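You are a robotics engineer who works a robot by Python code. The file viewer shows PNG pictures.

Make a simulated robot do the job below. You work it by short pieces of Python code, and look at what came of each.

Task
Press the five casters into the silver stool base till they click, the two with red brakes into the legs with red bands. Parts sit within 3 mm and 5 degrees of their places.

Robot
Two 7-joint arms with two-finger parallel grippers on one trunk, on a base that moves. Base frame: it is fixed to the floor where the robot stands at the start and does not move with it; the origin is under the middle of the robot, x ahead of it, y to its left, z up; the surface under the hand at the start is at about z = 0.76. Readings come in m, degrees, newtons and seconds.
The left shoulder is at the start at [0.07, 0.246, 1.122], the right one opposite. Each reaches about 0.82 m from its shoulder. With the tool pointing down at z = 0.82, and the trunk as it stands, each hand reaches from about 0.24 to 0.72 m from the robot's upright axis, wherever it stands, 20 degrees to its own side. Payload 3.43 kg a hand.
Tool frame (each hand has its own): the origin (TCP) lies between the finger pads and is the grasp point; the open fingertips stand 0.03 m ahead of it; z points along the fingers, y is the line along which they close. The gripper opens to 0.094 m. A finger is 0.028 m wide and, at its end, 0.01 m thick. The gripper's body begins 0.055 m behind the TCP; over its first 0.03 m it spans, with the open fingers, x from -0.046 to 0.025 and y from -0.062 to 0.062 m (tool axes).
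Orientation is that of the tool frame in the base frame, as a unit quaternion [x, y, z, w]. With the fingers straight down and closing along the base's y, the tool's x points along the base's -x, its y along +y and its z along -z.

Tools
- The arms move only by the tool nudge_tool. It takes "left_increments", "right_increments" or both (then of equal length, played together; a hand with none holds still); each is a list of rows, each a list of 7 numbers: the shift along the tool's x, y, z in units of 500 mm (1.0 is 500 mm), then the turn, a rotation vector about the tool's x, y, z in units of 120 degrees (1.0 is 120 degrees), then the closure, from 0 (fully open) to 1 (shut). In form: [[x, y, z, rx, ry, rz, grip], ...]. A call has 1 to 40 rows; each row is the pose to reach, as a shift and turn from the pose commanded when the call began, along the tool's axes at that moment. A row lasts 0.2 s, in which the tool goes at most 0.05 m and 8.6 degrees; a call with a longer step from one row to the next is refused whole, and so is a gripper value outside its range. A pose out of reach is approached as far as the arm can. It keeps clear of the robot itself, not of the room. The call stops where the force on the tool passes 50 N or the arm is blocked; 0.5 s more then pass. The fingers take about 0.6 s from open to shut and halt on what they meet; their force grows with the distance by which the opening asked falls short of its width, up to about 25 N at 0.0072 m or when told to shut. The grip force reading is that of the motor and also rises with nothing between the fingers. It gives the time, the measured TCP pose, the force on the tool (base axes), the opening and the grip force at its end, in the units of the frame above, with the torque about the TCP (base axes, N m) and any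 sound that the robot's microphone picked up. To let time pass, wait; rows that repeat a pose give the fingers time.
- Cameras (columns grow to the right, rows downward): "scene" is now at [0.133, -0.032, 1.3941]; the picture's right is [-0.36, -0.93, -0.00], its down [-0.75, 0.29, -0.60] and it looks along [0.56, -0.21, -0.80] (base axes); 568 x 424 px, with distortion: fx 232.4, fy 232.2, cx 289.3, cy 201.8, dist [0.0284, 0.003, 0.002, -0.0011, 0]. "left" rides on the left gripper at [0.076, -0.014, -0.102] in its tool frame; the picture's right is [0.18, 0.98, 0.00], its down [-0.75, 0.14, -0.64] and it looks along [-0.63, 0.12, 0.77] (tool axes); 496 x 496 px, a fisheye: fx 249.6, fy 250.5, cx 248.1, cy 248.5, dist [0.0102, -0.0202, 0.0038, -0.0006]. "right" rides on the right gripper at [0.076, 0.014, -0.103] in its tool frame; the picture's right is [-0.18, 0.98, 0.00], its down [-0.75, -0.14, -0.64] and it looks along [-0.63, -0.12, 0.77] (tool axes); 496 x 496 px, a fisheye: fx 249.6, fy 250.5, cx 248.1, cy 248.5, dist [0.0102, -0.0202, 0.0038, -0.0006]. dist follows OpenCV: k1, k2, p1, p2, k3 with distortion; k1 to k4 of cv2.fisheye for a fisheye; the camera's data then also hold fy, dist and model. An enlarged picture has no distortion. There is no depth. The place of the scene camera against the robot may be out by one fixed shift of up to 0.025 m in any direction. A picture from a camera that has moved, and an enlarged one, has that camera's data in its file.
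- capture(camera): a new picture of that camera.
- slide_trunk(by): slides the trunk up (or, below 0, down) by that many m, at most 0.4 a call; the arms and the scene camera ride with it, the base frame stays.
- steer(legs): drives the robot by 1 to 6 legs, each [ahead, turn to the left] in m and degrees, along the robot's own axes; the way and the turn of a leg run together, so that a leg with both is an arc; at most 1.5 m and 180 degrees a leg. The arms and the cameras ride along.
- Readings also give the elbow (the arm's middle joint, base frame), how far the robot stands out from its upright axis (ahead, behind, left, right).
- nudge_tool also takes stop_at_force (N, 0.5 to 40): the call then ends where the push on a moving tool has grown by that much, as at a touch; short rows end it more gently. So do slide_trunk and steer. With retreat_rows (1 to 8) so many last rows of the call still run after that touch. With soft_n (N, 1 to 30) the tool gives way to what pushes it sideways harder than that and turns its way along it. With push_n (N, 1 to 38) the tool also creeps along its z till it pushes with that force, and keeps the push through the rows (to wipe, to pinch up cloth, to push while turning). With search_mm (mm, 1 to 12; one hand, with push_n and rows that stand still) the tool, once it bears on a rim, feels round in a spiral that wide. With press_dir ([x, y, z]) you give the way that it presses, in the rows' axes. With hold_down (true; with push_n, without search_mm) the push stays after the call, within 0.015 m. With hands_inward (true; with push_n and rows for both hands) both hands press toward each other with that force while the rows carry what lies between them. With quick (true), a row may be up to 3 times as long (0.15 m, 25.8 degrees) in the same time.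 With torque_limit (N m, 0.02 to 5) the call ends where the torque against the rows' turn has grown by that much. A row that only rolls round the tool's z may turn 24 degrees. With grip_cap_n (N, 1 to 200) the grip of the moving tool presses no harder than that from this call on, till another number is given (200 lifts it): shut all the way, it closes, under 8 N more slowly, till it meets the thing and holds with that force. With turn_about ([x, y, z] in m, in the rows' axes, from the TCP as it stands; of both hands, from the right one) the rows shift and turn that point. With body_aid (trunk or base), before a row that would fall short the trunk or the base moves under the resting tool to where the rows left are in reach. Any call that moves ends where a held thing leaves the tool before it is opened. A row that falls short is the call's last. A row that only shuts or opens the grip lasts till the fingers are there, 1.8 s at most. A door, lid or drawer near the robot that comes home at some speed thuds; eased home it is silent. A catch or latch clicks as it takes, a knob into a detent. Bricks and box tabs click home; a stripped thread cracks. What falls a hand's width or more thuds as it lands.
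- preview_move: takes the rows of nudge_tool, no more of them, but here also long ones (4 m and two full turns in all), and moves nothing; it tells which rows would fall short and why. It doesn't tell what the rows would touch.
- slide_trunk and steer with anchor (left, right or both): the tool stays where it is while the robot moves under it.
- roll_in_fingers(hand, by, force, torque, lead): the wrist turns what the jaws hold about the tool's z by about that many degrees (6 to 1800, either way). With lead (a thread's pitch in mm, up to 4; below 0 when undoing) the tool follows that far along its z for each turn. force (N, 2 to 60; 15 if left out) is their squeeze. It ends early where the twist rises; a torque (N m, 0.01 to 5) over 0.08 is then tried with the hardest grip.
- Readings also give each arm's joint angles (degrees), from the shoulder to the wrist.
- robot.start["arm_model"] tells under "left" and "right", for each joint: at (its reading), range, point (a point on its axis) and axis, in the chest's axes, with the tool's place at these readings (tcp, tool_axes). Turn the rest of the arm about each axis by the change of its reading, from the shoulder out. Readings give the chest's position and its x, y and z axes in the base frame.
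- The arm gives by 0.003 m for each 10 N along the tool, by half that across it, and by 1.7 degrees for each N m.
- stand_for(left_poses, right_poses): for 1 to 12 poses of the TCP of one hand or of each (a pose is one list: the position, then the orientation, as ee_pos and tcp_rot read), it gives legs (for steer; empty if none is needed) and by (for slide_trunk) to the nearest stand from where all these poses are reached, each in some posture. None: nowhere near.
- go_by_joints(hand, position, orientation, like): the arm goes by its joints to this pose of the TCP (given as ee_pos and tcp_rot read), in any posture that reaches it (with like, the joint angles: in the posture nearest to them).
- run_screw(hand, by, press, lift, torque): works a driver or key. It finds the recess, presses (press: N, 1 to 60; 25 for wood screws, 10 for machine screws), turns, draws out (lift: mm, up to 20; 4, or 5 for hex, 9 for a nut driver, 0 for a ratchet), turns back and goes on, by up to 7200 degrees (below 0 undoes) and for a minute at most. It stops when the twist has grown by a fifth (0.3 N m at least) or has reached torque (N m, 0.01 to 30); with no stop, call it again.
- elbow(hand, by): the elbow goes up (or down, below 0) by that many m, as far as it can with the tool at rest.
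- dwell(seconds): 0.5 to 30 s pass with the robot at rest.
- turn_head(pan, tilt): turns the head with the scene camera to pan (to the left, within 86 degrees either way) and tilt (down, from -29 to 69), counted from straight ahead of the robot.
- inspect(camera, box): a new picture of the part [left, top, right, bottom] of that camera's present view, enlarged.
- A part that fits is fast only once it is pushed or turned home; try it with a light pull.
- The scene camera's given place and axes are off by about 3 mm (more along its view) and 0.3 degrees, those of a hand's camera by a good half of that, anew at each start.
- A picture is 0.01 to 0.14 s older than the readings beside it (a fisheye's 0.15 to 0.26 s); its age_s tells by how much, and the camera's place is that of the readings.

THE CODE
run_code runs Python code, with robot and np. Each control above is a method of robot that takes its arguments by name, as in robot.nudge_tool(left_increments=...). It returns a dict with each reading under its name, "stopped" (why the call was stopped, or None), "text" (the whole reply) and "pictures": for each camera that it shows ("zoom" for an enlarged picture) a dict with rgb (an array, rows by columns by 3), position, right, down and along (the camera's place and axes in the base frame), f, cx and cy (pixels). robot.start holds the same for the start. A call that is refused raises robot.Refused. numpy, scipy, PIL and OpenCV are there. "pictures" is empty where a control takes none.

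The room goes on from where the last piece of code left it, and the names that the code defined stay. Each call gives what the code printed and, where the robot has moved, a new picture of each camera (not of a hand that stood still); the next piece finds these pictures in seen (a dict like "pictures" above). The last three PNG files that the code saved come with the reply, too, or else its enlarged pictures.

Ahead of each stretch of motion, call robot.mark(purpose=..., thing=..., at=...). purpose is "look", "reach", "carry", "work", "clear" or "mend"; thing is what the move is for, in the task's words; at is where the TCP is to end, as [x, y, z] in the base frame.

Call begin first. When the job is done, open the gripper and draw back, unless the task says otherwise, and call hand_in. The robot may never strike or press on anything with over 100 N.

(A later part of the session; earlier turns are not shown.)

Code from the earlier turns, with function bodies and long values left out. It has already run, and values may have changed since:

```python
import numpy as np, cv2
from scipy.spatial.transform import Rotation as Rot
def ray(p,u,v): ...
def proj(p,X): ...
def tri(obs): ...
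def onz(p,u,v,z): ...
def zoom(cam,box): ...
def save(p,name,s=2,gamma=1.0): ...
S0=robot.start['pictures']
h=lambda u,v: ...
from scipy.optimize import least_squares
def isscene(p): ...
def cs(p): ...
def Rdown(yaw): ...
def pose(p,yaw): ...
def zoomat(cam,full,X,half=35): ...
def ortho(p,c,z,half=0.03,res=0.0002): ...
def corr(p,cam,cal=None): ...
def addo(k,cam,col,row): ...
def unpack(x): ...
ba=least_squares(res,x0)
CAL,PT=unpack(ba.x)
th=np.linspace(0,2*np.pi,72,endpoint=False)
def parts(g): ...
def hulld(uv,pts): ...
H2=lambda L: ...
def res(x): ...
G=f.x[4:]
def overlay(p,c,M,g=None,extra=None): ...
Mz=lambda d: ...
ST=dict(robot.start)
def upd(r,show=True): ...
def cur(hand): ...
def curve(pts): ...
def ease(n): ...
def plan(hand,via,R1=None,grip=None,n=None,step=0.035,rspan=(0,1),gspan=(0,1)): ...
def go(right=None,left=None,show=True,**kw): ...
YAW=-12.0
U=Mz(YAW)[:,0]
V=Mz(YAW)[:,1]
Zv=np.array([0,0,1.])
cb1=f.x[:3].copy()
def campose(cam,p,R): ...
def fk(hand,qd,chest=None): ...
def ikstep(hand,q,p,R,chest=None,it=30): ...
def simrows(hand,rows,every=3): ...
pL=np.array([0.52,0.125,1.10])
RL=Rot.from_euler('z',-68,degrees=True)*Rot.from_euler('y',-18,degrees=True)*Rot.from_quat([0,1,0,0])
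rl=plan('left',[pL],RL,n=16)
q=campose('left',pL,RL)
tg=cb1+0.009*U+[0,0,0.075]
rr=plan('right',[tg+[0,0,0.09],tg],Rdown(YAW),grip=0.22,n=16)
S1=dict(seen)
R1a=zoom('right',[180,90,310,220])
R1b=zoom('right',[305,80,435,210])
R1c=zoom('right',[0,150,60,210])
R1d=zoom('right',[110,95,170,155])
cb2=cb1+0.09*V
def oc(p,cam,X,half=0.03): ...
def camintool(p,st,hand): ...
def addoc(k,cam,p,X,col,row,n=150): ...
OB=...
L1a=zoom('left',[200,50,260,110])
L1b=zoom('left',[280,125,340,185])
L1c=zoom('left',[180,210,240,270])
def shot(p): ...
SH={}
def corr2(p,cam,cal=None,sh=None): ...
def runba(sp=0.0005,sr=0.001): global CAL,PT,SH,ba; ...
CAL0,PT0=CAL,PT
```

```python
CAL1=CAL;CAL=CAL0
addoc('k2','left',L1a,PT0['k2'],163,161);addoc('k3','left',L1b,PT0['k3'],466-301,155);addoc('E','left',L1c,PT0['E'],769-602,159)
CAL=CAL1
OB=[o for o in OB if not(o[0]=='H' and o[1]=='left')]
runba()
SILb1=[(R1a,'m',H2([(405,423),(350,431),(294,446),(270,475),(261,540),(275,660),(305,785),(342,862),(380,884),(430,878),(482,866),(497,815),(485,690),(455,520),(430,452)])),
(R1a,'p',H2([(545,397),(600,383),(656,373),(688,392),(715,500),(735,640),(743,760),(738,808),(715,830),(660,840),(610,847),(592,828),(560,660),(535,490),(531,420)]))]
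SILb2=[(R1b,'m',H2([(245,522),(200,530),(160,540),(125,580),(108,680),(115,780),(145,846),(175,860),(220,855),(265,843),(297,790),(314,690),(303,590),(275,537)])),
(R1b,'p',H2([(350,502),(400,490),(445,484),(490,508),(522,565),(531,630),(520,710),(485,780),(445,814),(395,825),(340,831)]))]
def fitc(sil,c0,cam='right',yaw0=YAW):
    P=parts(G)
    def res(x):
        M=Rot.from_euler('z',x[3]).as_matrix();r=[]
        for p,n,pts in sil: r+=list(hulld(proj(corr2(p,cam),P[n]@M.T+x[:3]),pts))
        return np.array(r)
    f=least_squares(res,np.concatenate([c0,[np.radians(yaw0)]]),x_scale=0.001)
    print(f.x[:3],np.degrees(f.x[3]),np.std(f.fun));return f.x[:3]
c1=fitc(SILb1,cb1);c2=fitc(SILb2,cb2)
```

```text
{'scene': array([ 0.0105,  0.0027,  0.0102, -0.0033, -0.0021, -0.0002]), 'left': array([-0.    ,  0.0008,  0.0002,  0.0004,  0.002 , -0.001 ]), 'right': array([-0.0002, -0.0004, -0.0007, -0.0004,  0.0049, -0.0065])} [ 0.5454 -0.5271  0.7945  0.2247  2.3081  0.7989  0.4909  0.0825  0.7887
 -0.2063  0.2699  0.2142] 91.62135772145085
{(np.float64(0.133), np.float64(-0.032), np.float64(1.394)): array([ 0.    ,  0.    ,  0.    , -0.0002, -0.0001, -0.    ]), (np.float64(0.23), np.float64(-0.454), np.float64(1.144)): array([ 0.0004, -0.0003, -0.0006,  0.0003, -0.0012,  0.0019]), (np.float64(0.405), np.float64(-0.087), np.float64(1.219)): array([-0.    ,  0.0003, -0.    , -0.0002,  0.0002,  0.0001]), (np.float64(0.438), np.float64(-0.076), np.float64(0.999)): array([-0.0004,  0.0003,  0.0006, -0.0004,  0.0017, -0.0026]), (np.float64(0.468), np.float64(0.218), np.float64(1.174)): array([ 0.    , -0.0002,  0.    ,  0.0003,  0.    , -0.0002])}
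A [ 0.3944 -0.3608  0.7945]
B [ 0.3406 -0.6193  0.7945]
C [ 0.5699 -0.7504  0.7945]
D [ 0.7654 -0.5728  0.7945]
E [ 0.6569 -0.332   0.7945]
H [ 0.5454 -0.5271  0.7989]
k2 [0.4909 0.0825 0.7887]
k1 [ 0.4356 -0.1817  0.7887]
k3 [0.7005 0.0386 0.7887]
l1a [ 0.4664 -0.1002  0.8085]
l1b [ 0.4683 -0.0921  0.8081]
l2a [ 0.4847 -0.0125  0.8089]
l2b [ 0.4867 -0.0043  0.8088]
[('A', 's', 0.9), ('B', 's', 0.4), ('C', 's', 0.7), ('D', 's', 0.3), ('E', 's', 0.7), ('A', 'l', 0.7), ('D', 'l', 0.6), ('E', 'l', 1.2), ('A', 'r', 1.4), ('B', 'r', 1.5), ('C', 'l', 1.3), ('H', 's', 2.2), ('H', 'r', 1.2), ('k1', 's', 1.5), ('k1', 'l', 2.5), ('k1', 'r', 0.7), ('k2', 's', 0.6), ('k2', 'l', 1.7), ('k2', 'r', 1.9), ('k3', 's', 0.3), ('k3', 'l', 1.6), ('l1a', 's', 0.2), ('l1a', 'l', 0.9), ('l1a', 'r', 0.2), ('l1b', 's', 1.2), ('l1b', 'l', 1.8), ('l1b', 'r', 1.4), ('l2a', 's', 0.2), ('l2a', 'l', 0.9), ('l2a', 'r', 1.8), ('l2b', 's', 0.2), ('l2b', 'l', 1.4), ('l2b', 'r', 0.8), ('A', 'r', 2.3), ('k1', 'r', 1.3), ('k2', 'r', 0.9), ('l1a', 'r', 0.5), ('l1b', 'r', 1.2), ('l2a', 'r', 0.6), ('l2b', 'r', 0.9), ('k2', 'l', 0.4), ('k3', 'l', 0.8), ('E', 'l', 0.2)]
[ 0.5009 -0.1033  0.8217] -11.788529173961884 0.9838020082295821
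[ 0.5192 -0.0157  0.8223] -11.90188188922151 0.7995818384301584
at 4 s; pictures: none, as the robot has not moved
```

```python
YAW=-11.9;U=Mz(YAW)[:,0];V=Mz(YAW)[:,1]
cb1=c1.copy();cb2=c2.copy();cb1[2]=cb2[2]=0.822
tg=cb1+0.010*U+[0,0,0.003]
rr=plan('right',[tg],Rdown(YAW),n=6)
rr+=[rr[-1][:6]+[1.0]]
robot.mark(purpose='reach',thing='caster with red brake',at=[float(a) for a in tg])
r=go(right=rr);print(tg)
```

```text
time_s: 6.3
left_ee_pos: [0.5205, 0.1253, 1.0997]
left_tcp_rot: [0.552, 0.819, -0.088, 0.128]
left_force: [0.4, 0.0, -0.1]
left_torque: [-0.03, 0.01, -0.02]
left_width: 0.094
left_grip_force: 0.1
left_joint angles: [138.5, 36.8, 53.8, 96.3, -23.0, -80.7, -1.5]
left_elbow: [0.2463, 0.4018, 1.2959]
right_ee_pos: [0.5111, -0.1059, 0.8244]
right_tcp_rot: [0.101, 0.995, 0.0, 0.002]
right_force: [-0.1, 1.2, 1.1]
right_torque: [0.01, -0.03, 0.03]
right_width: 0.0518
right_grip_force: 25.0
right_joint angles: [82.2, 32.7, 82.6, 92.7, -69.2, -94.1, 101.2]
right_elbow: [0.3281, -0.3757, 1.0846]
right joints allow a turn about the tool's z of: [140.0, -280.0]
trunk travel left (down, up): [-0.702, 0.138]
robot x, y, heading: [-0.003, 0.0014, 0.4]
stands out: [0.583, 0.272, 0.48, 0.447]
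chest position: [0.0006, -0.0012, 1.1221]
chest axes: [[1.0, 0.0001, 0.0], [-0.0001, 1.0, 0.0], [0.0, 0.0, 1.0]]
head pan, tilt: [-20.9, 53.3]
[ 0.5107 -0.1053  0.825 ]
at 6 s; pictures: scene, right
```

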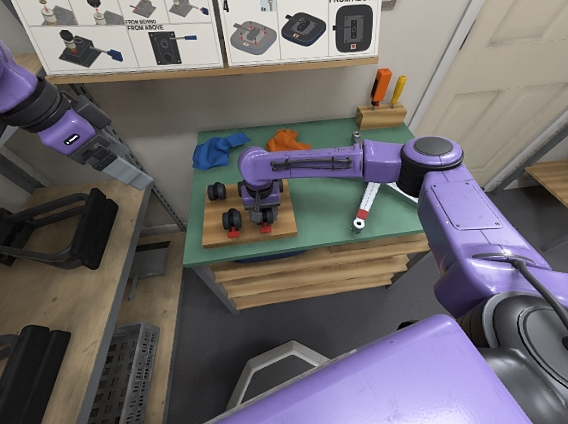

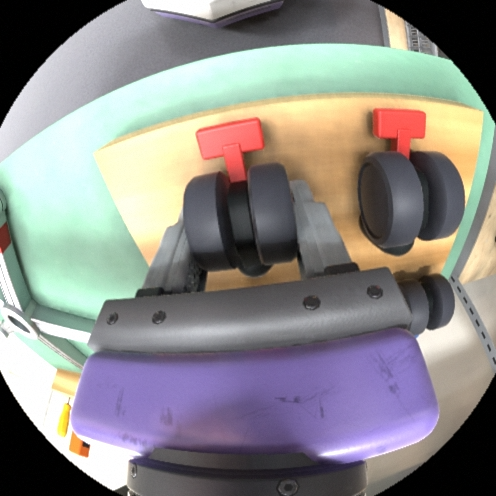

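```python
S2=dict(seen);ST2=dict(ST)
R2a=zoom('right',[150,105,340,295])
save(overlay(corr2(R2a,'right'),cb1,Mz(YAW)),'a.png',1)
L2=zoom('left',[155,135,235,215]);save(overlay(corr2(L2,'left'),cb1,Mz(YAW)),'b.png',1)
C2=zoom('scene',[225,185,305,245]);save(overlay(corr2(C2,'scene'),cb1,Mz(YAW)),'c.png',1)
print(camintool(R2a,ST,'right'))
```

```text
(array([ 0.077 ,  0.0136, -0.1011]), array([-0.1852,  0.9828, -0.0005]), array([-0.6318, -0.1187,  0.7661]))
at 6 s; pictures: a.png, b.png, c.png
```

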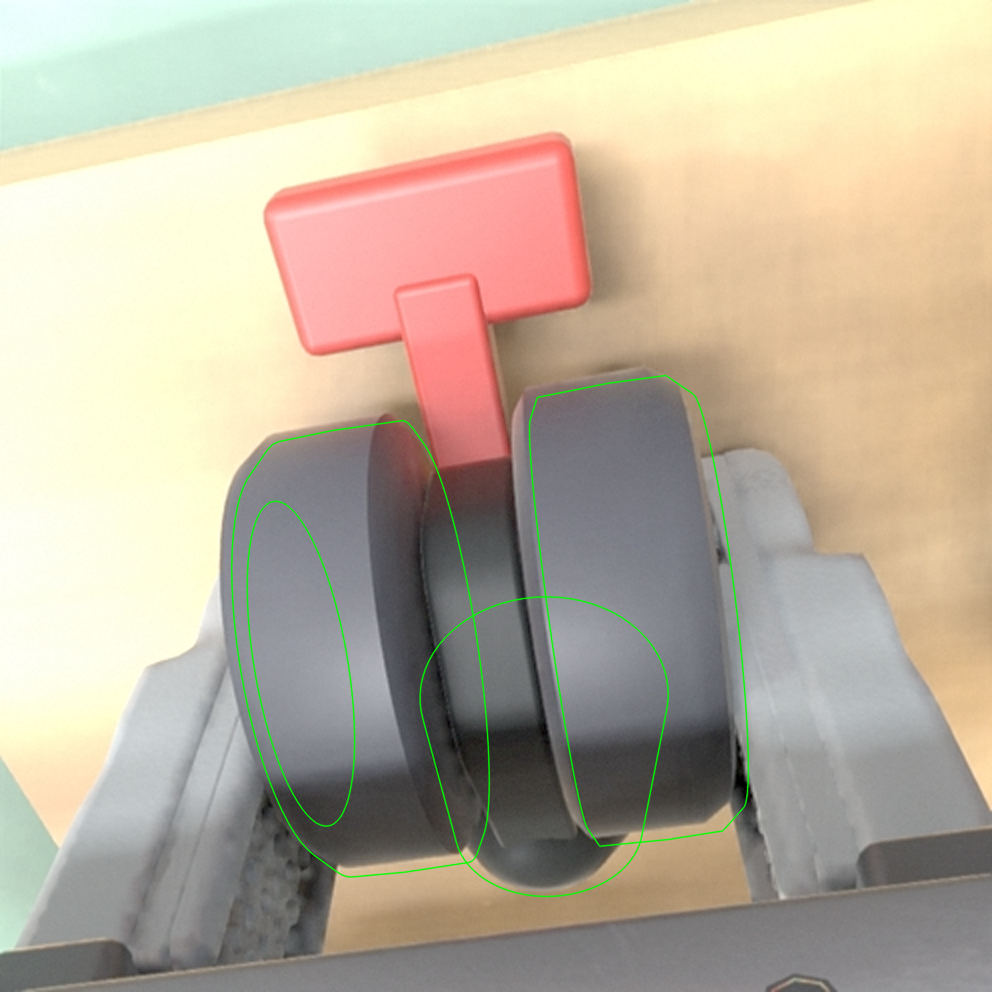

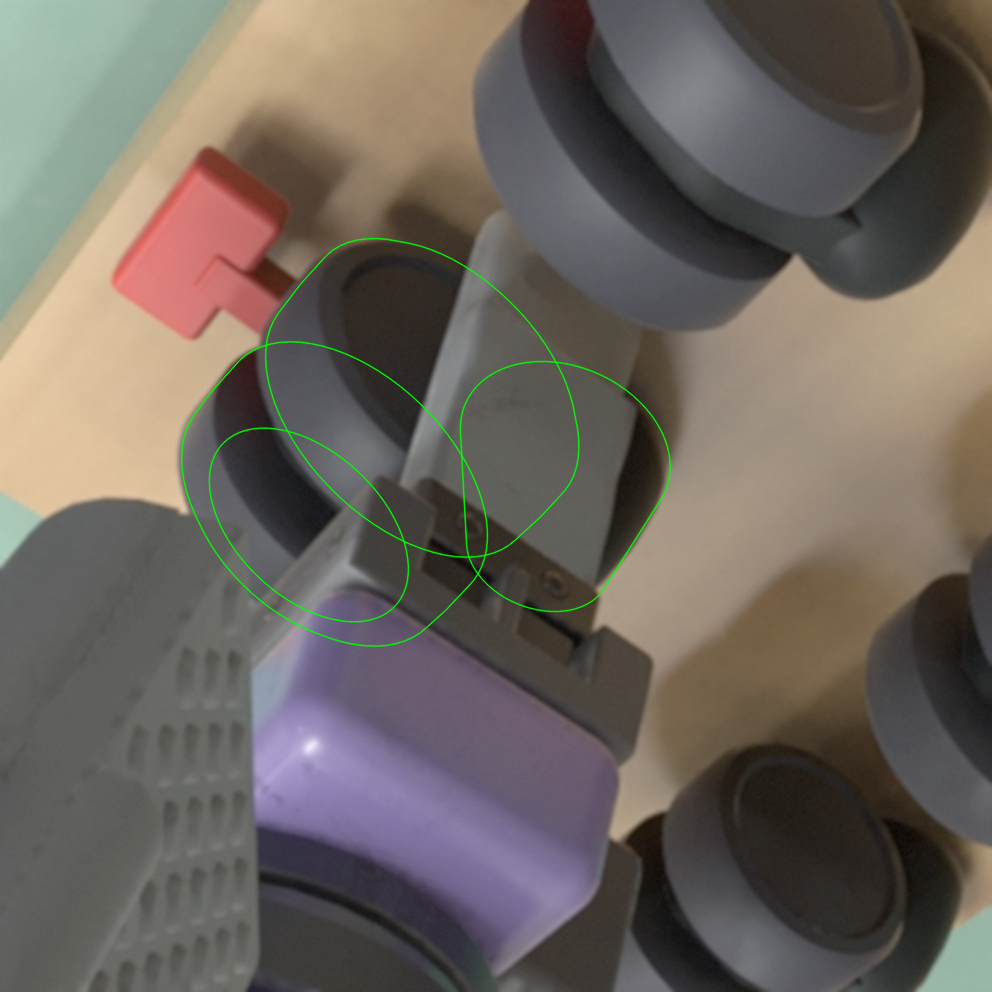

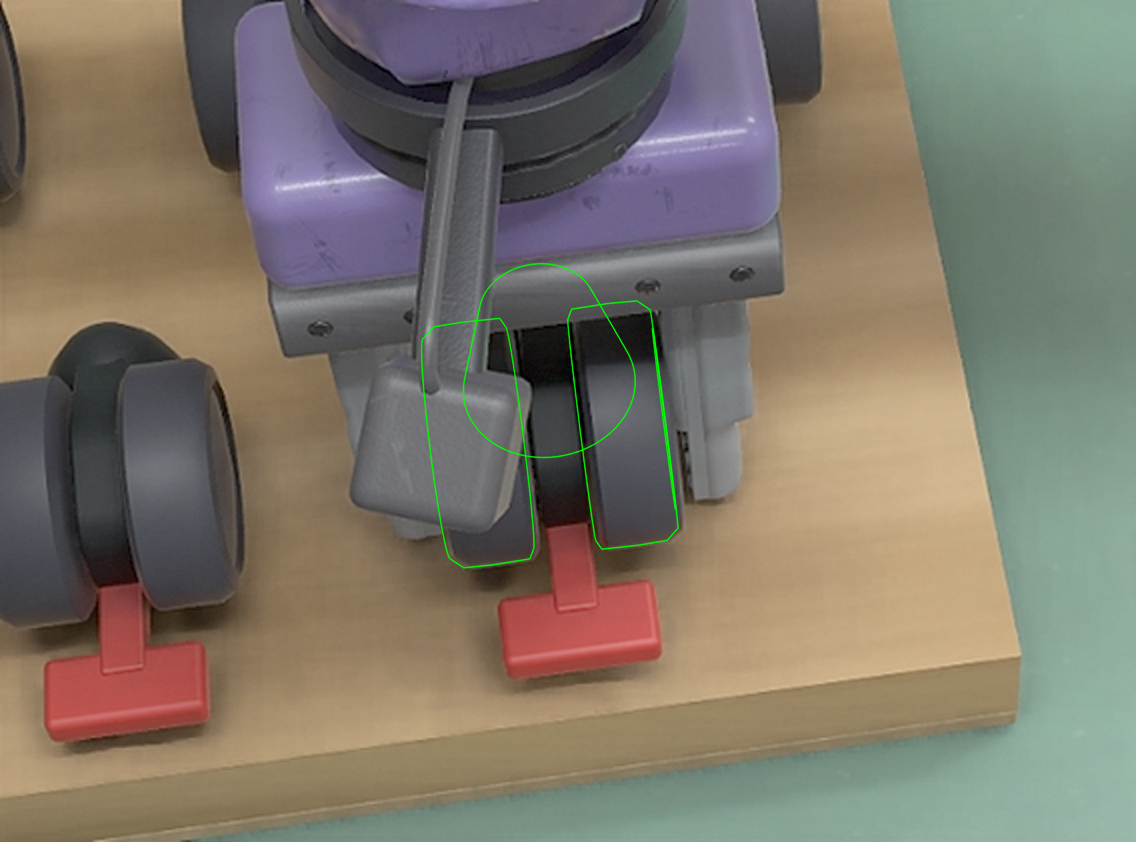

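```python
p0,R0=cur('right')
tg=np.array([0.5107,-0.1053,0.825+0.055])
robot.mark(purpose='carry',thing='caster with red brake',at=[float(a) for a in PT['A']-0.02*U+[0,0,0.04]])
r=go(right=plan('right',[p0+[0,0,0.055]],n=5))
R3a=zoom('right',[150,105,340,295])
L3=zoom('left',[160,160,230,230])
save(overlay(corr2(R3a,'right'),cb1+[0,0,0.055],Mz(YAW)),'a.png',1)
save(L3,'b.png',gamma=0.6)
```

```text
time_s: 7.7
left_ee_pos: [0.5209, 0.1255, 1.0994]
left_tcp_rot: [0.552, 0.819, -0.088, 0.128]
left_force: [0.1, -0.7, -0.2]
left_torque: [0.01, -0.02, 0.02]
left_width: 0.094
left_grip_force: 0.1
left_joint angles: [137.8, 37.2, 54.8, 96.3, -23.5, -81.3, -0.8]
left_elbow: [0.2498, 0.4011, 1.2939]
right_ee_pos: [0.5111, -0.1064, 0.879]
right_tcp_rot: [0.102, 0.995, 0.0, 0.002]
right_force: [0.7, 0.4, -1.9]
right_torque: [0.03, -0.04, -0.03]
right_width: 0.0518
right_grip_force: 25.2
right_joint angles: [87.5, 34.1, 84.8, 95.5, -61.8, -100.7, 104.5]
right_elbow: [0.3251, -0.3851, 1.1103]
right joints allow a turn about the tool's z of: [130.0, -290.0]
trunk travel left (down, up): [-0.702, 0.138]
robot x, y, heading: [-0.003, 0.0014, 0.4]
stands out: [0.583, 0.272, 0.482, 0.452]
chest position: [0.0009, -0.0011, 1.1218]
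chest axes: [[1.0, -0.0001, -0.0003], [0.0001, 1.0, -0.0001], [0.0003, 0.0001, 1.0]]
head pan, tilt: [-20.9, 53.3]
at 8 s; pictures: scene, right, a.png, b.png
```

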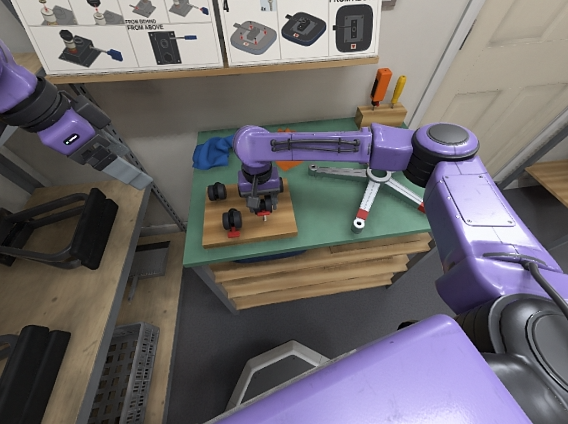

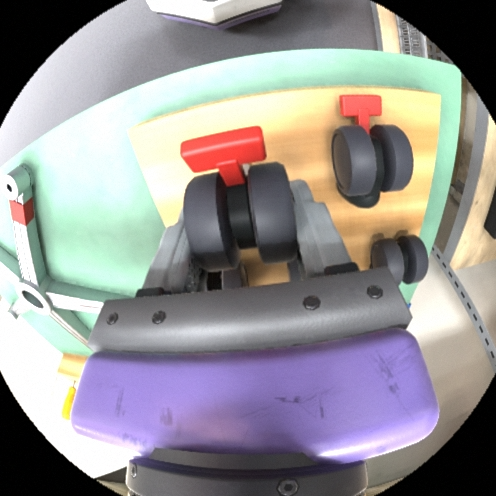

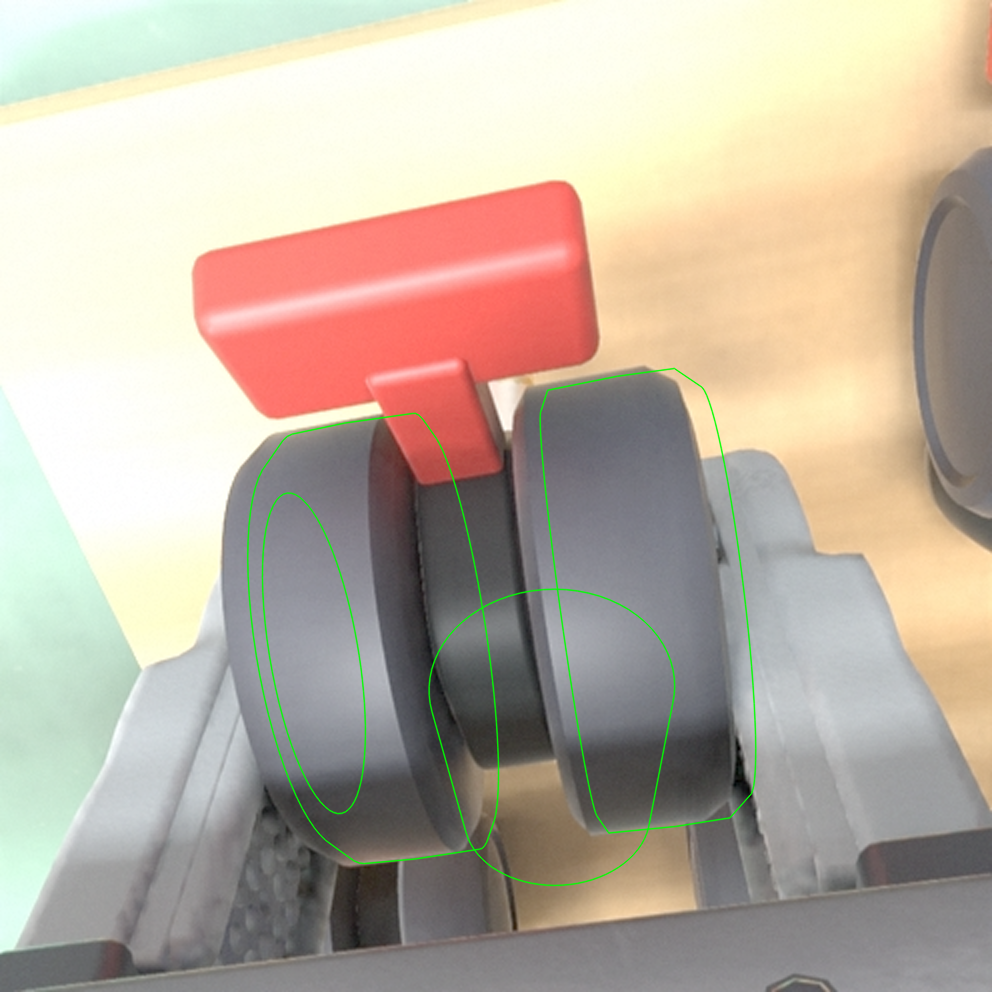

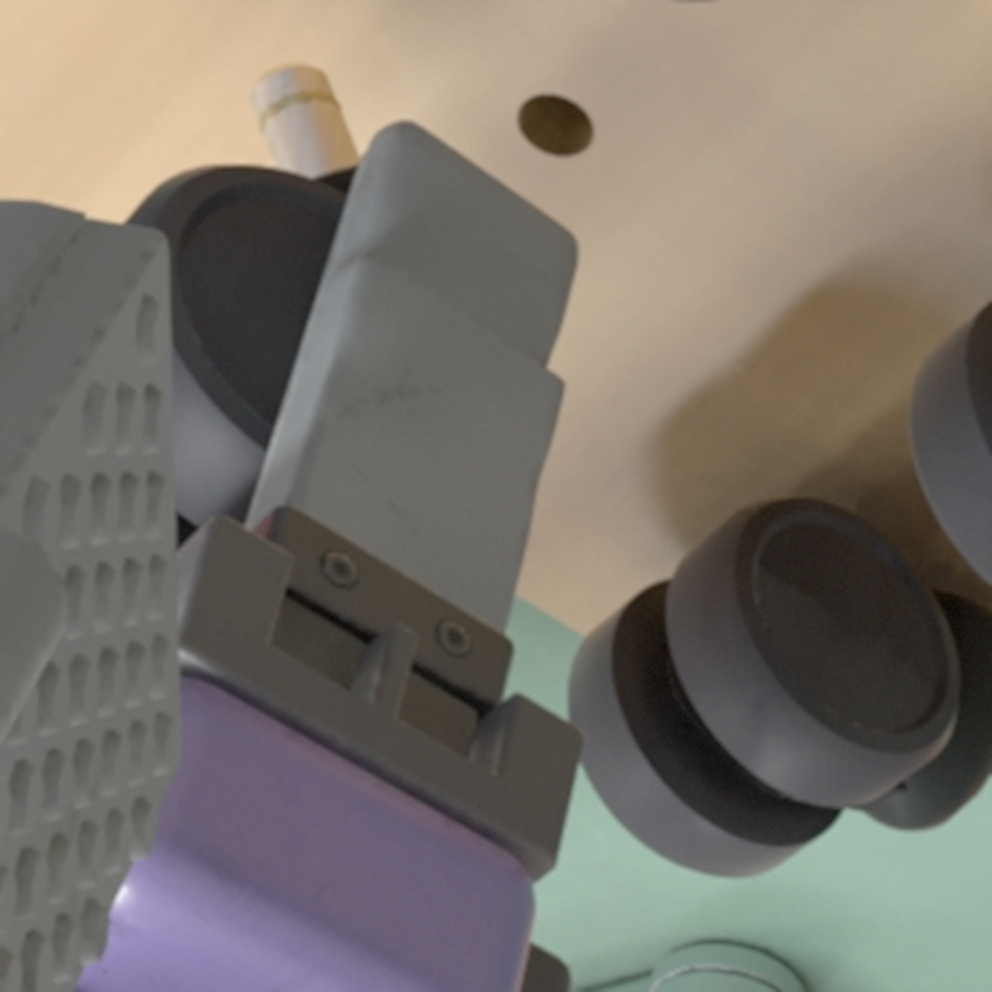

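```python
S3=dict(seen);ST3=dict(ST)
C3=zoom('scene',[228,185,304,242]);save(C3,'a.png',gamma=0.7)
L3b=zoom('left',[180,110,250,180]);save(L3b,'b.png',gamma=0.5)
hole=onz(corr2(L3,'left'),*h(555,125),0.7887);print(hole,(hole-cb1)@U,(hole-cb1)@V)
SIL3=[(R3a,'m',H2([(385,414),(320,422),(268,433),(235,475),(221,560),(232,690),(265,790),(310,850),(337,866),(400,861),(460,852),(481,810),(478,700)][:-1])),
(R3a,'p',H2([(526,388),(585,376),(645,367),(683,394),(705,480),(725,610),(735,740),(731,800),(700,822),(650,830),(592,836),(568,790),(540,660),(516,500),(512,430)]))]
c3=fitc(SIL3,cb1+[0,0,0.055])
def onplane(p,u,v,X,n):
    o,d=ray(p,u,v);return o+d*((X-o)@n)/(d@n)
for nm,p,uv in(('before',R2a,(436,281)),('after',R3a,(416,368))):
    cc=c3+(p['position']-R3a['position'])
    # lever end: known radius from the axle
    o,d=ray(corr2(p,'right'),*h(*uv));ts=np.linspace(0.05,0.16,2201);X=o+ts[:,None]*d-cc
    rad=np.hypot(X@U,X[:,2]);l=(PT['l1a']+PT['l1b'])/2-cb1;rl_=np.hypot(l@U,l[2])
    for i in np.where(np.diff(np.sign(rad-rl_)))[0]:print(nm,rl_,X[i]@U,X[i]@V,X[i,2],np.degrees(np.arctan2(X[i,2],-X[i]@U)))
for uv in[(283,78),(297,105),(318,168)]:
    X=onplane(corr2(L3,'left'),*h(*uv),c3,V)-c3;print(X@U,X[2])
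```

```text
[ 0.5313 -0.1106  0.7887] 0.03128242637460328 -0.0008691328949539384
[ 0.4994 -0.1051  0.8783] -11.301162067773843 0.7418034569978185
before 0.03689189953966928 -0.03672130766784599 0.001250714799986099 -0.00360121598007046 -5.601020418462221
before 0.03689189953966928 -0.033287315589869755 -0.00018809865003691515 -0.015899996987325915 -25.531909020724513
after 0.03689189953966928 -0.034723392022627406 -0.0002332252108468763 0.012542407914375664 19.860184890476713
after 0.03689189953966928 -0.019340426906963727 -0.006988625929671365 -0.03140564602864182 -58.37414045302394
-0.006723068047226076 -0.06459217424308294
-0.003799895180801928 -0.0616026683553722
0.0015116673194083636 -0.05326212877138958
at 8 s; pictures: a.png, b.png
```

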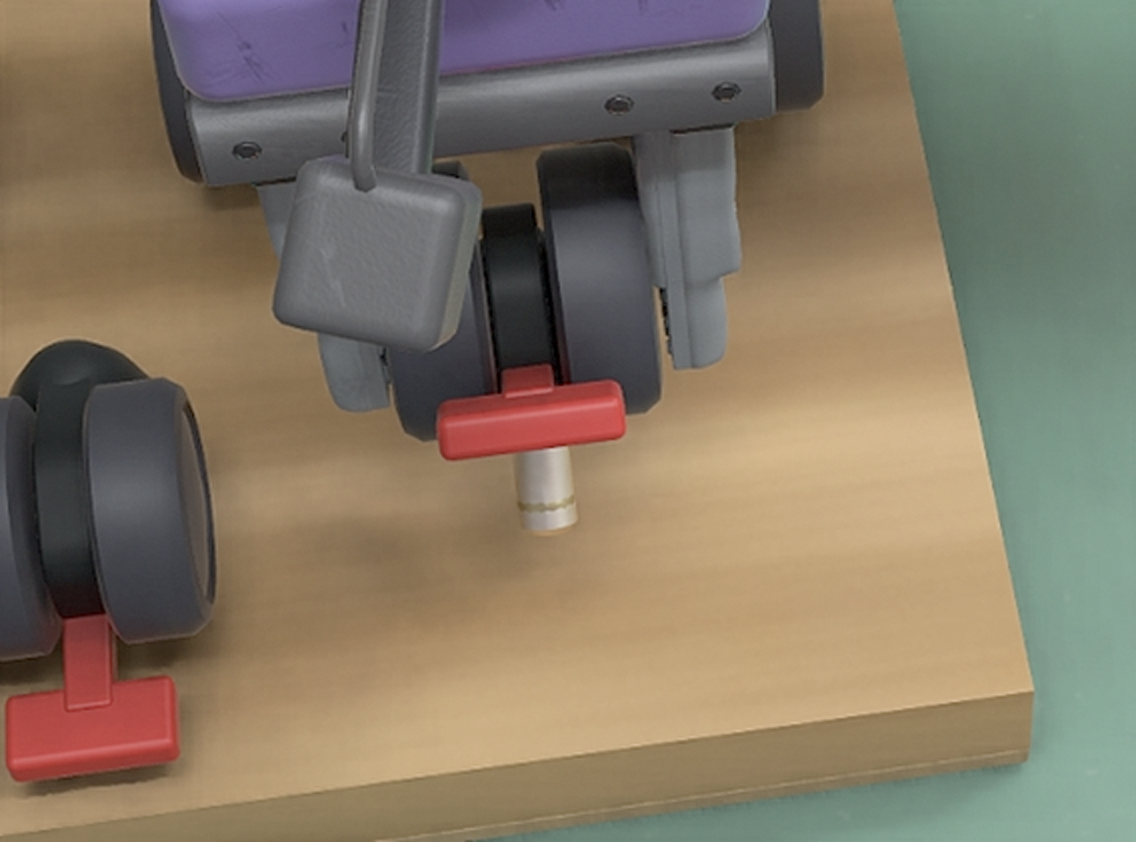

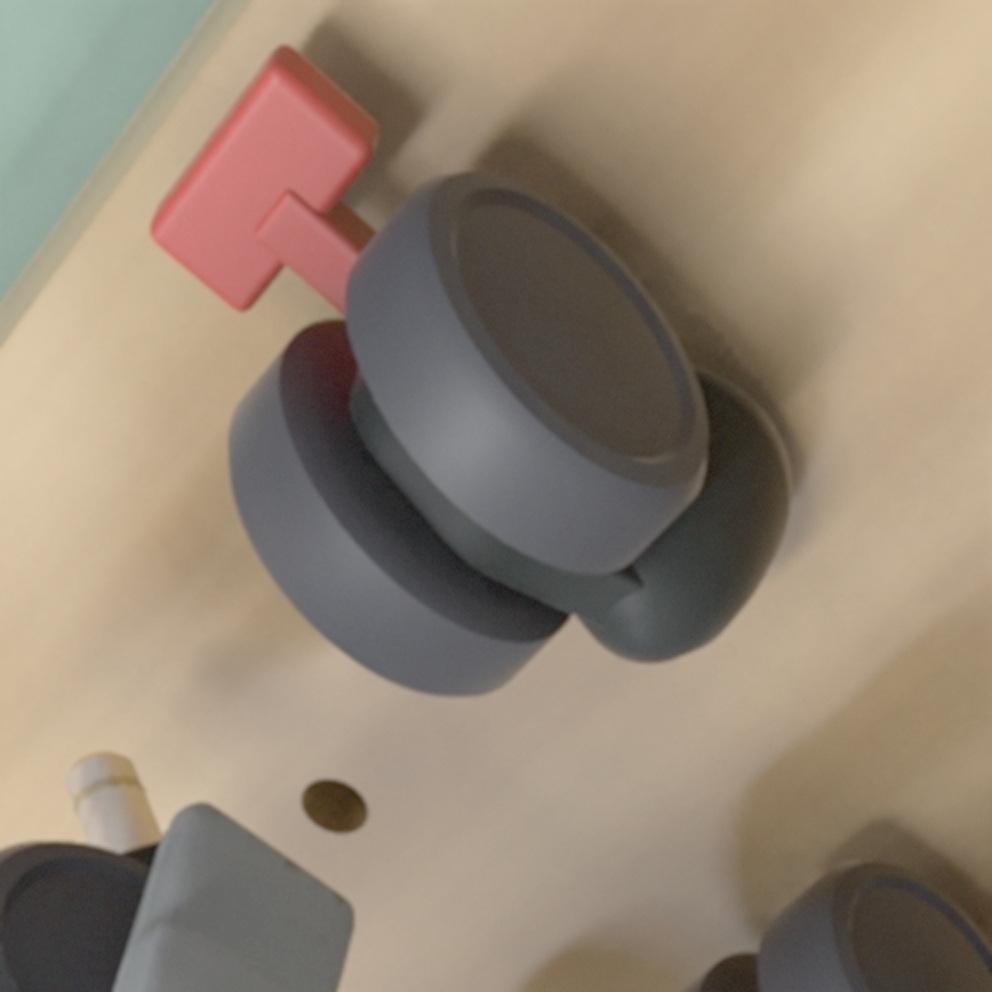

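```python
R3b=zoom('right',[150,105,340,295]);L3c=zoom('left',[160,160,230,230]);C3b=zoom('scene',[228,185,304,242])
def stempts(tr=0.031,L=0.056,r=0.0055):
    return np.vstack([np.stack([tr+rr*np.cos(th),rr*np.sin(th),np.full(72,z)],1) for rr,z in((r,-0.033),(r,-L+0.001),(r-0.001,-L))])
def Mbody(yaw,theta): return Mz(yaw)@Rot.from_euler('y',theta,degrees=True).as_matrix()
lev=np.array([Mz(YAW).T@(PT[k]-cb1) for k in('l1a','l1b')]);print(lev, [Mz(YAW).T@(PT[k]-cb2) for k in('l2a','l2b')])
def ov2(p,c,M,**kw):
    im=overlay(p,c,M)
    uv=(proj(p,stempts(**kw)@M.T+c)+.5)*2-.5
    cv2.polylines(im,[(cv2.convexHull(uv.astype(np.float32))*16).astype(np.int32)],True,(0,0,255),1,cv2.LINE_AA,4)
    for q in (proj(p,lev@M.T+c)+.5)*2-.5: cv2.circle(im,tuple(int(a) for a in q),3,(0,0,255),1)
    return im
for p,cam,n in((R3b,'right','a'),(L3c,'left','b'),(C3b,'scene','c')): save(ov2(corr2(p,cam),c3,Mbody(-11.5,42)),n+'.png',1)
```

```text
[[-0.0344 -0.0041 -0.0135]
 [-0.0341  0.0042 -0.0139]] [array([-0.0344, -0.0039, -0.0131]), array([-0.0342,  0.0045, -0.0132])]
at 8 s; pictures: a.png, b.png, c.png
```

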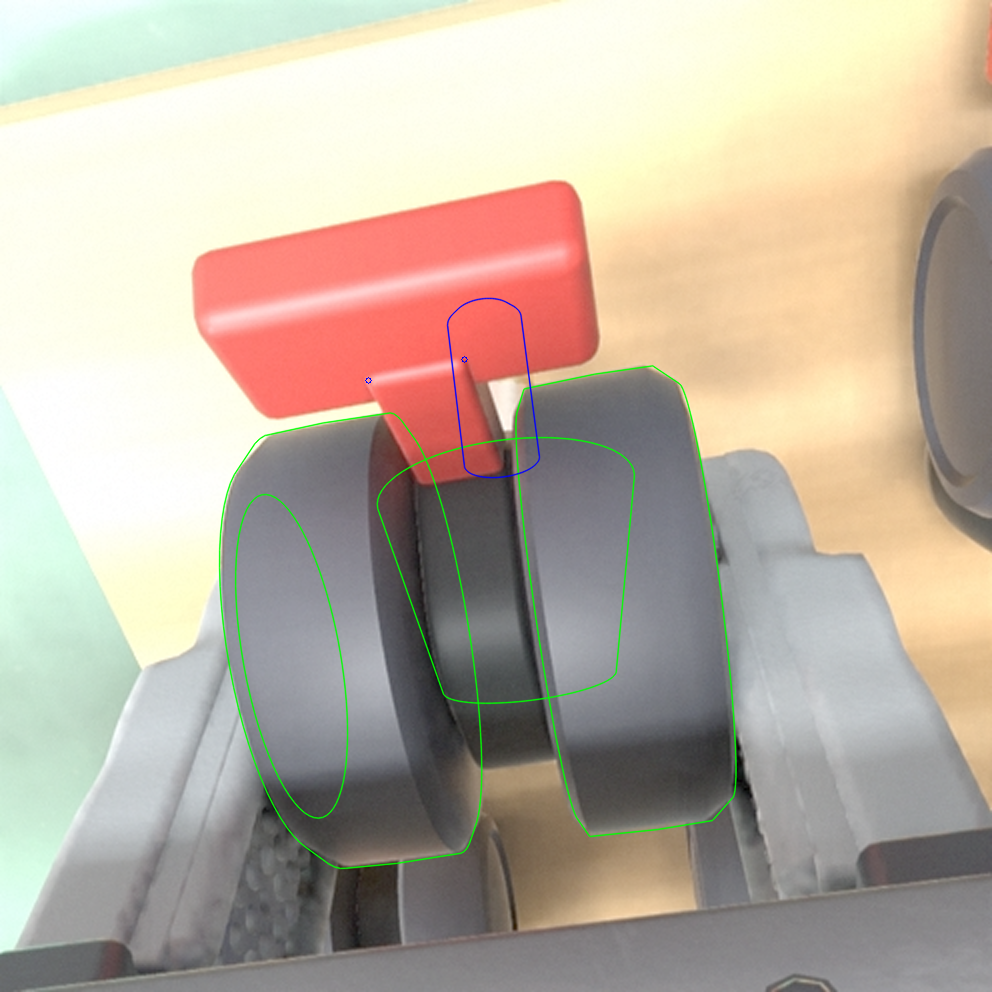

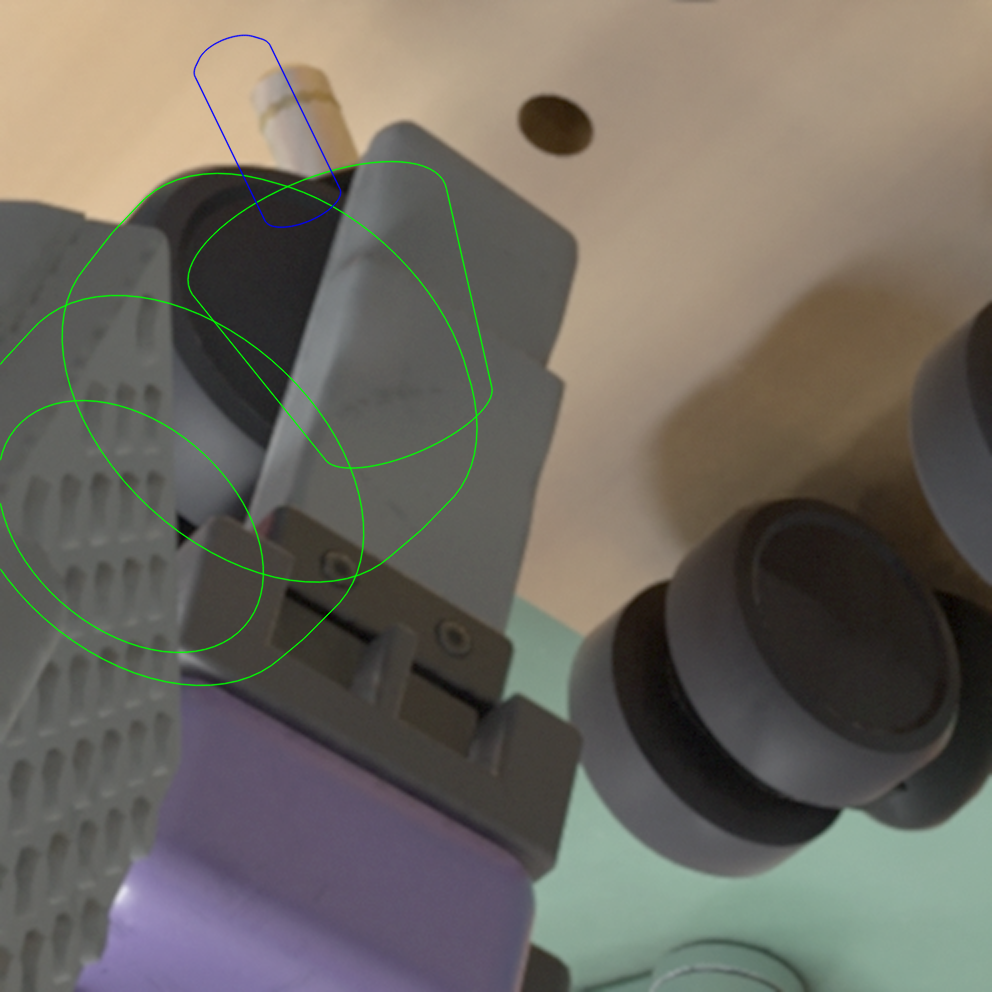

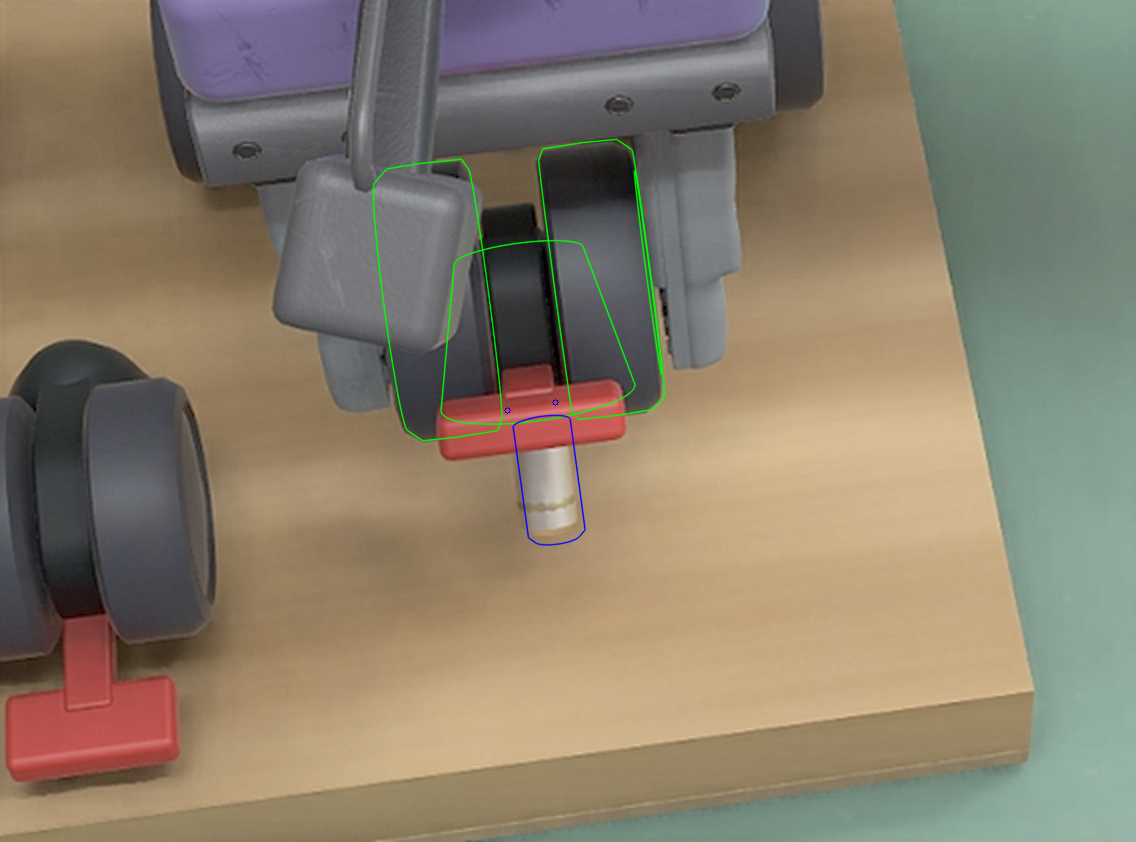

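```python
def sideview(p,c,Ud,ur=(-0.06,0.06),zr=(-0.085,0.035),res=0.000125,voff=0,gamma=0.6):
    us=np.arange(ur[0],ur[1],res);zs=np.arange(zr[1],zr[0],-res)
    Zg,Ug=np.meshgrid(zs,us,indexing='ij');Vd=np.cross(Zv,Ud)
    X=c+voff*Vd+Ug.reshape(-1,1)*Ud+Zg.reshape(-1,1)*Zv
    uv=proj(p,X).reshape(*Zg.shape,2).astype(np.float32)
    im=cv2.remap(p['rgb'],uv[...,0],uv[...,1],cv2.INTER_CUBIC);im=(255*(im/255.)**gamma).astype(np.uint8)
    for u in np.arange(-0.1,0.1,0.01):
        for z in np.arange(-0.1,0.1,0.01):
            cv2.drawMarker(im,(int(round((u-ur[0])/res)),int(round((zr[1]-z)/res))),(255,0,0),cv2.MARKER_CROSS,20 if abs(u)+abs(z)<1e-6 else 6,1)
    return im
L3d=zoom('left',[150,130,240,220])
save(sideview(corr2(L3d,'left'),c3,U),'a.png',1)
im=sideview(corr2(L3d,'left'),c3,U,voff=0.0233);cv2.circle(im,(480,280),150,(0,255,0),1);cv2.circle(im,(480,280),181,(0,255,0),1);save(im,'b.png',1)
im=sideview(corr2(L3b,'left'),cb2,U);save(im,'c.png',1)
```

```text
at 8 s; pictures: a.png, b.png, c.png
```

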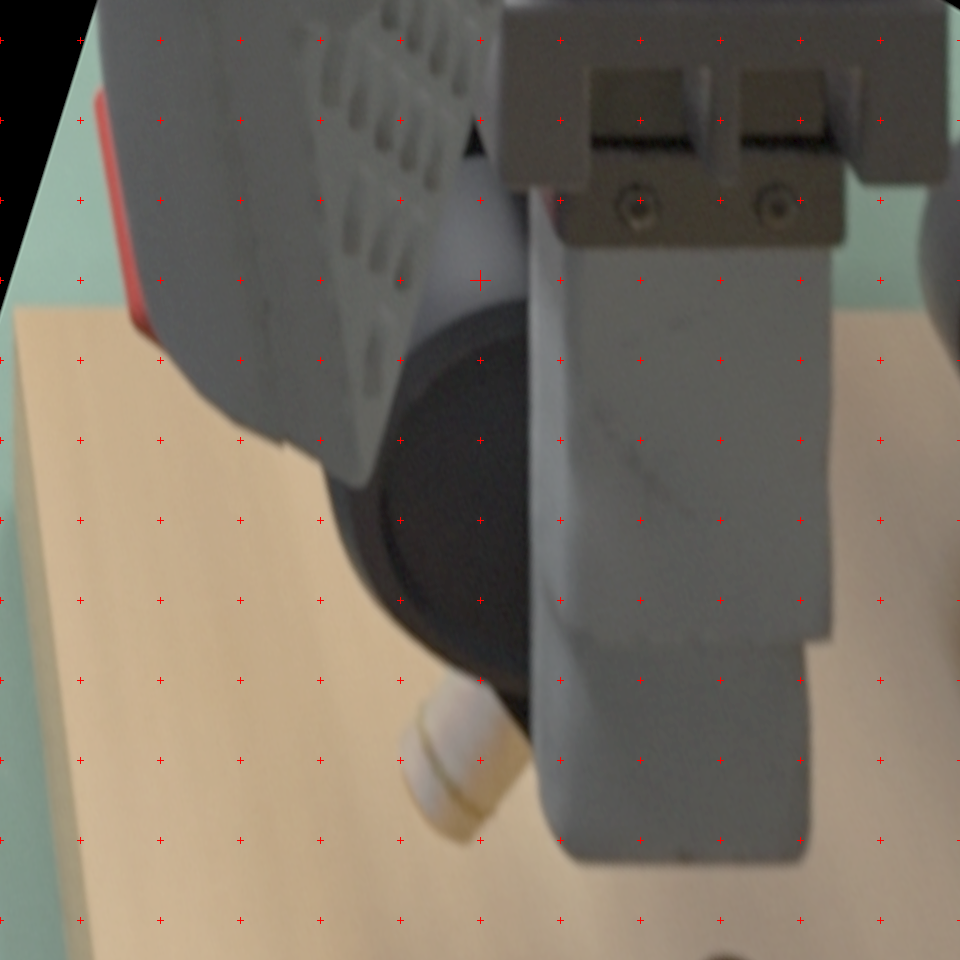

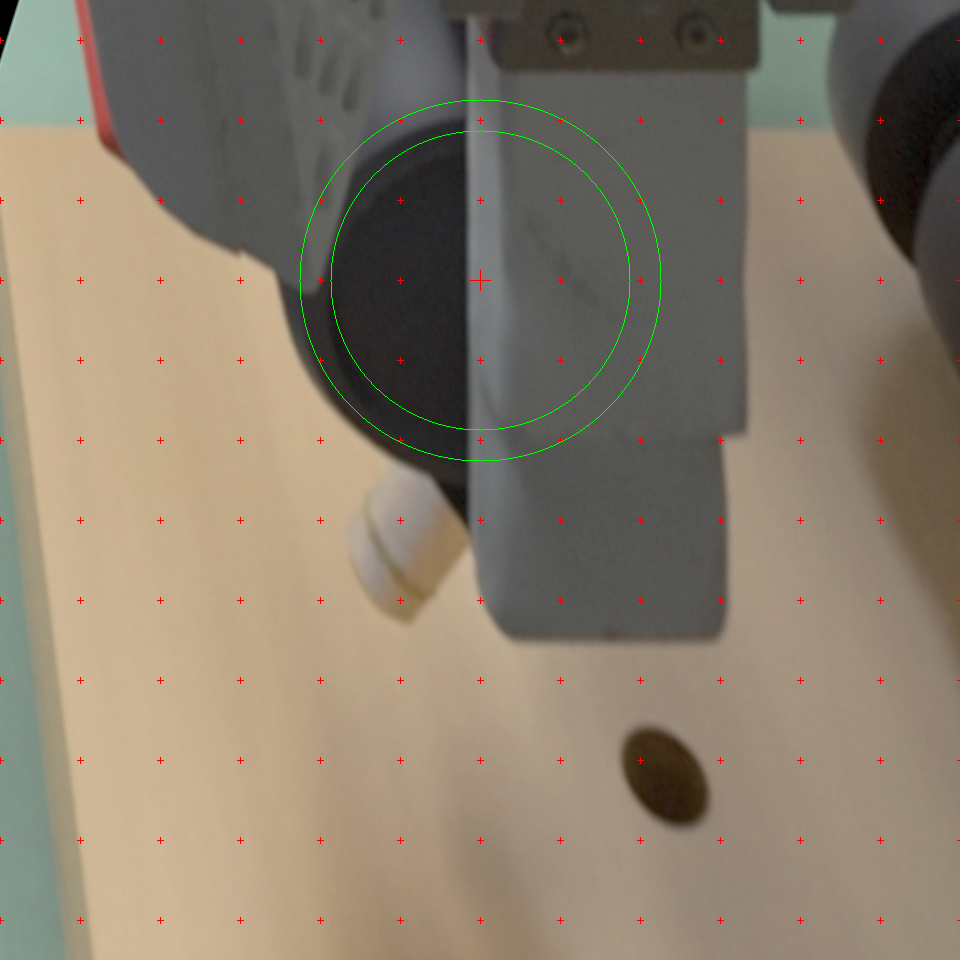

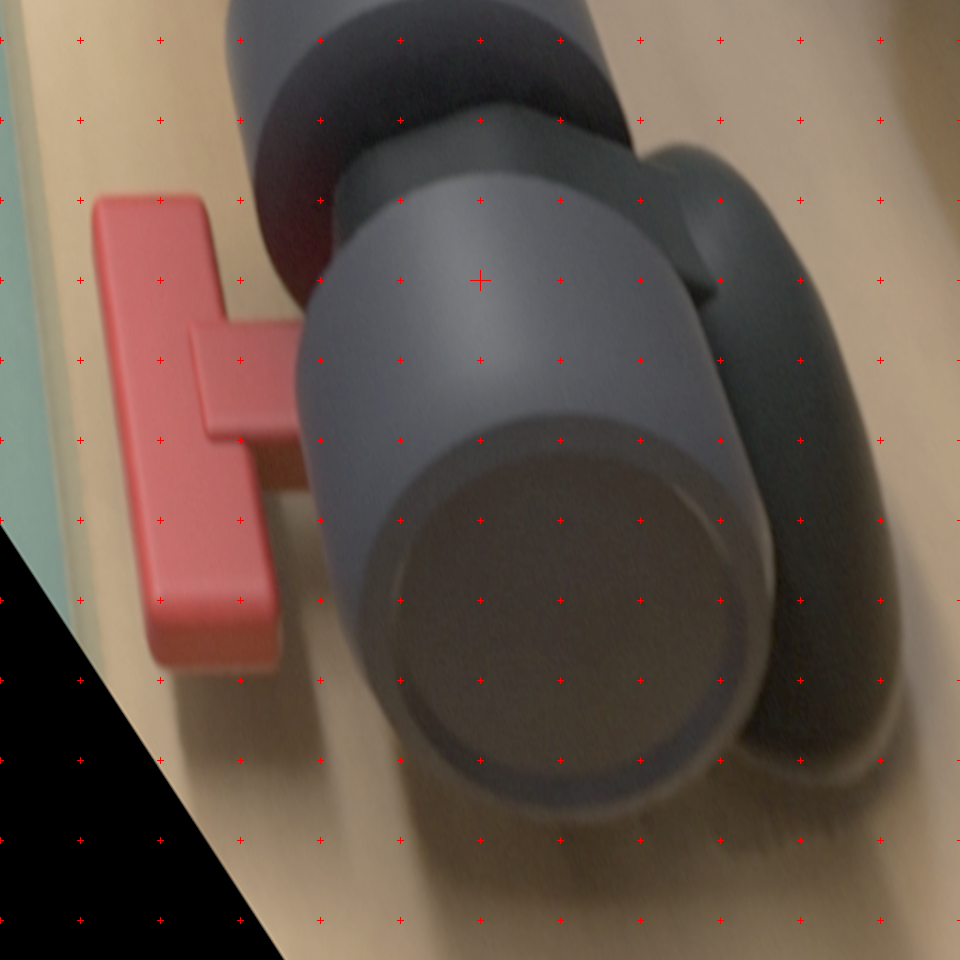

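```python
print([p['age_s'] for p in (R3a,R3b,L3,L3c,L3d,C3,C3b)])
r=upd(robot.dwell(seconds=1.0))
R4=zoom('right',[150,105,340,295]);L4=zoom('left',[150,130,240,220]);C4=zoom('scene',[228,185,304,242])
save(ov2(corr2(R4,'right'),c3,Mbody(-11.5,42),L=0.0545),'a.png',1)
save(sideview(corr2(L4,'left'),c3,U),'b.png',1)
save(ov2(corr2(C4,'scene'),c3,Mbody(-11.5,42),L=0.0545),'c.png',1)
```

```text
[0.184, 0.184, 0.199, 0.199, 0.199, 0.044, 0.044]
time_s: 8.8
left_ee_pos: [0.5209, 0.1253, 1.0995]
left_tcp_rot: [0.552, 0.819, -0.088, 0.128]
left_force: [0.7, 0.0, 0.6]
left_mean force: [-0.17, 0.04, 0.22]
left_torque: [-0.02, 0.0, 0.02]
left_width: 0.094
left_grip_force: 0.1
left_joint angles: [137.8, 37.2, 54.8, 96.3, -23.5, -81.3, -0.8]
left_elbow: [0.2498, 0.4011, 1.2939]
right_ee_pos: [0.5112, -0.1062, 0.8789]
right_tcp_rot: [0.102, 0.995, 0.0, 0.003]
right_force: [-0.9, 0.6, -1.1]
right_mean force: [-0.07, 0.08, -1.15]
right_torque: [0.0, -0.05, 0.0]
right_width: 0.0518
right_grip_force: 25.0
right_joint angles: [87.5, 34.1, 84.8, 95.5, -61.9, -100.7, 104.5]
right_elbow: [0.3251, -0.3851, 1.1103]
trunk travel left (down, up): [-0.702, 0.138]
robot x, y, heading: [-0.003, 0.0014, 0.4]
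stands out: [0.583, 0.272, 0.482, 0.452]
chest position: [0.0009, -0.0012, 1.1218]
chest axes: [[1.0, 0.0, -0.0003], [0.0, 1.0, 0.0], [0.0003, 0.0, 1.0]]
head pan, tilt: [-20.9, 53.3]
at 9 s; pictures: scene, a.png, b.png, c.png
```

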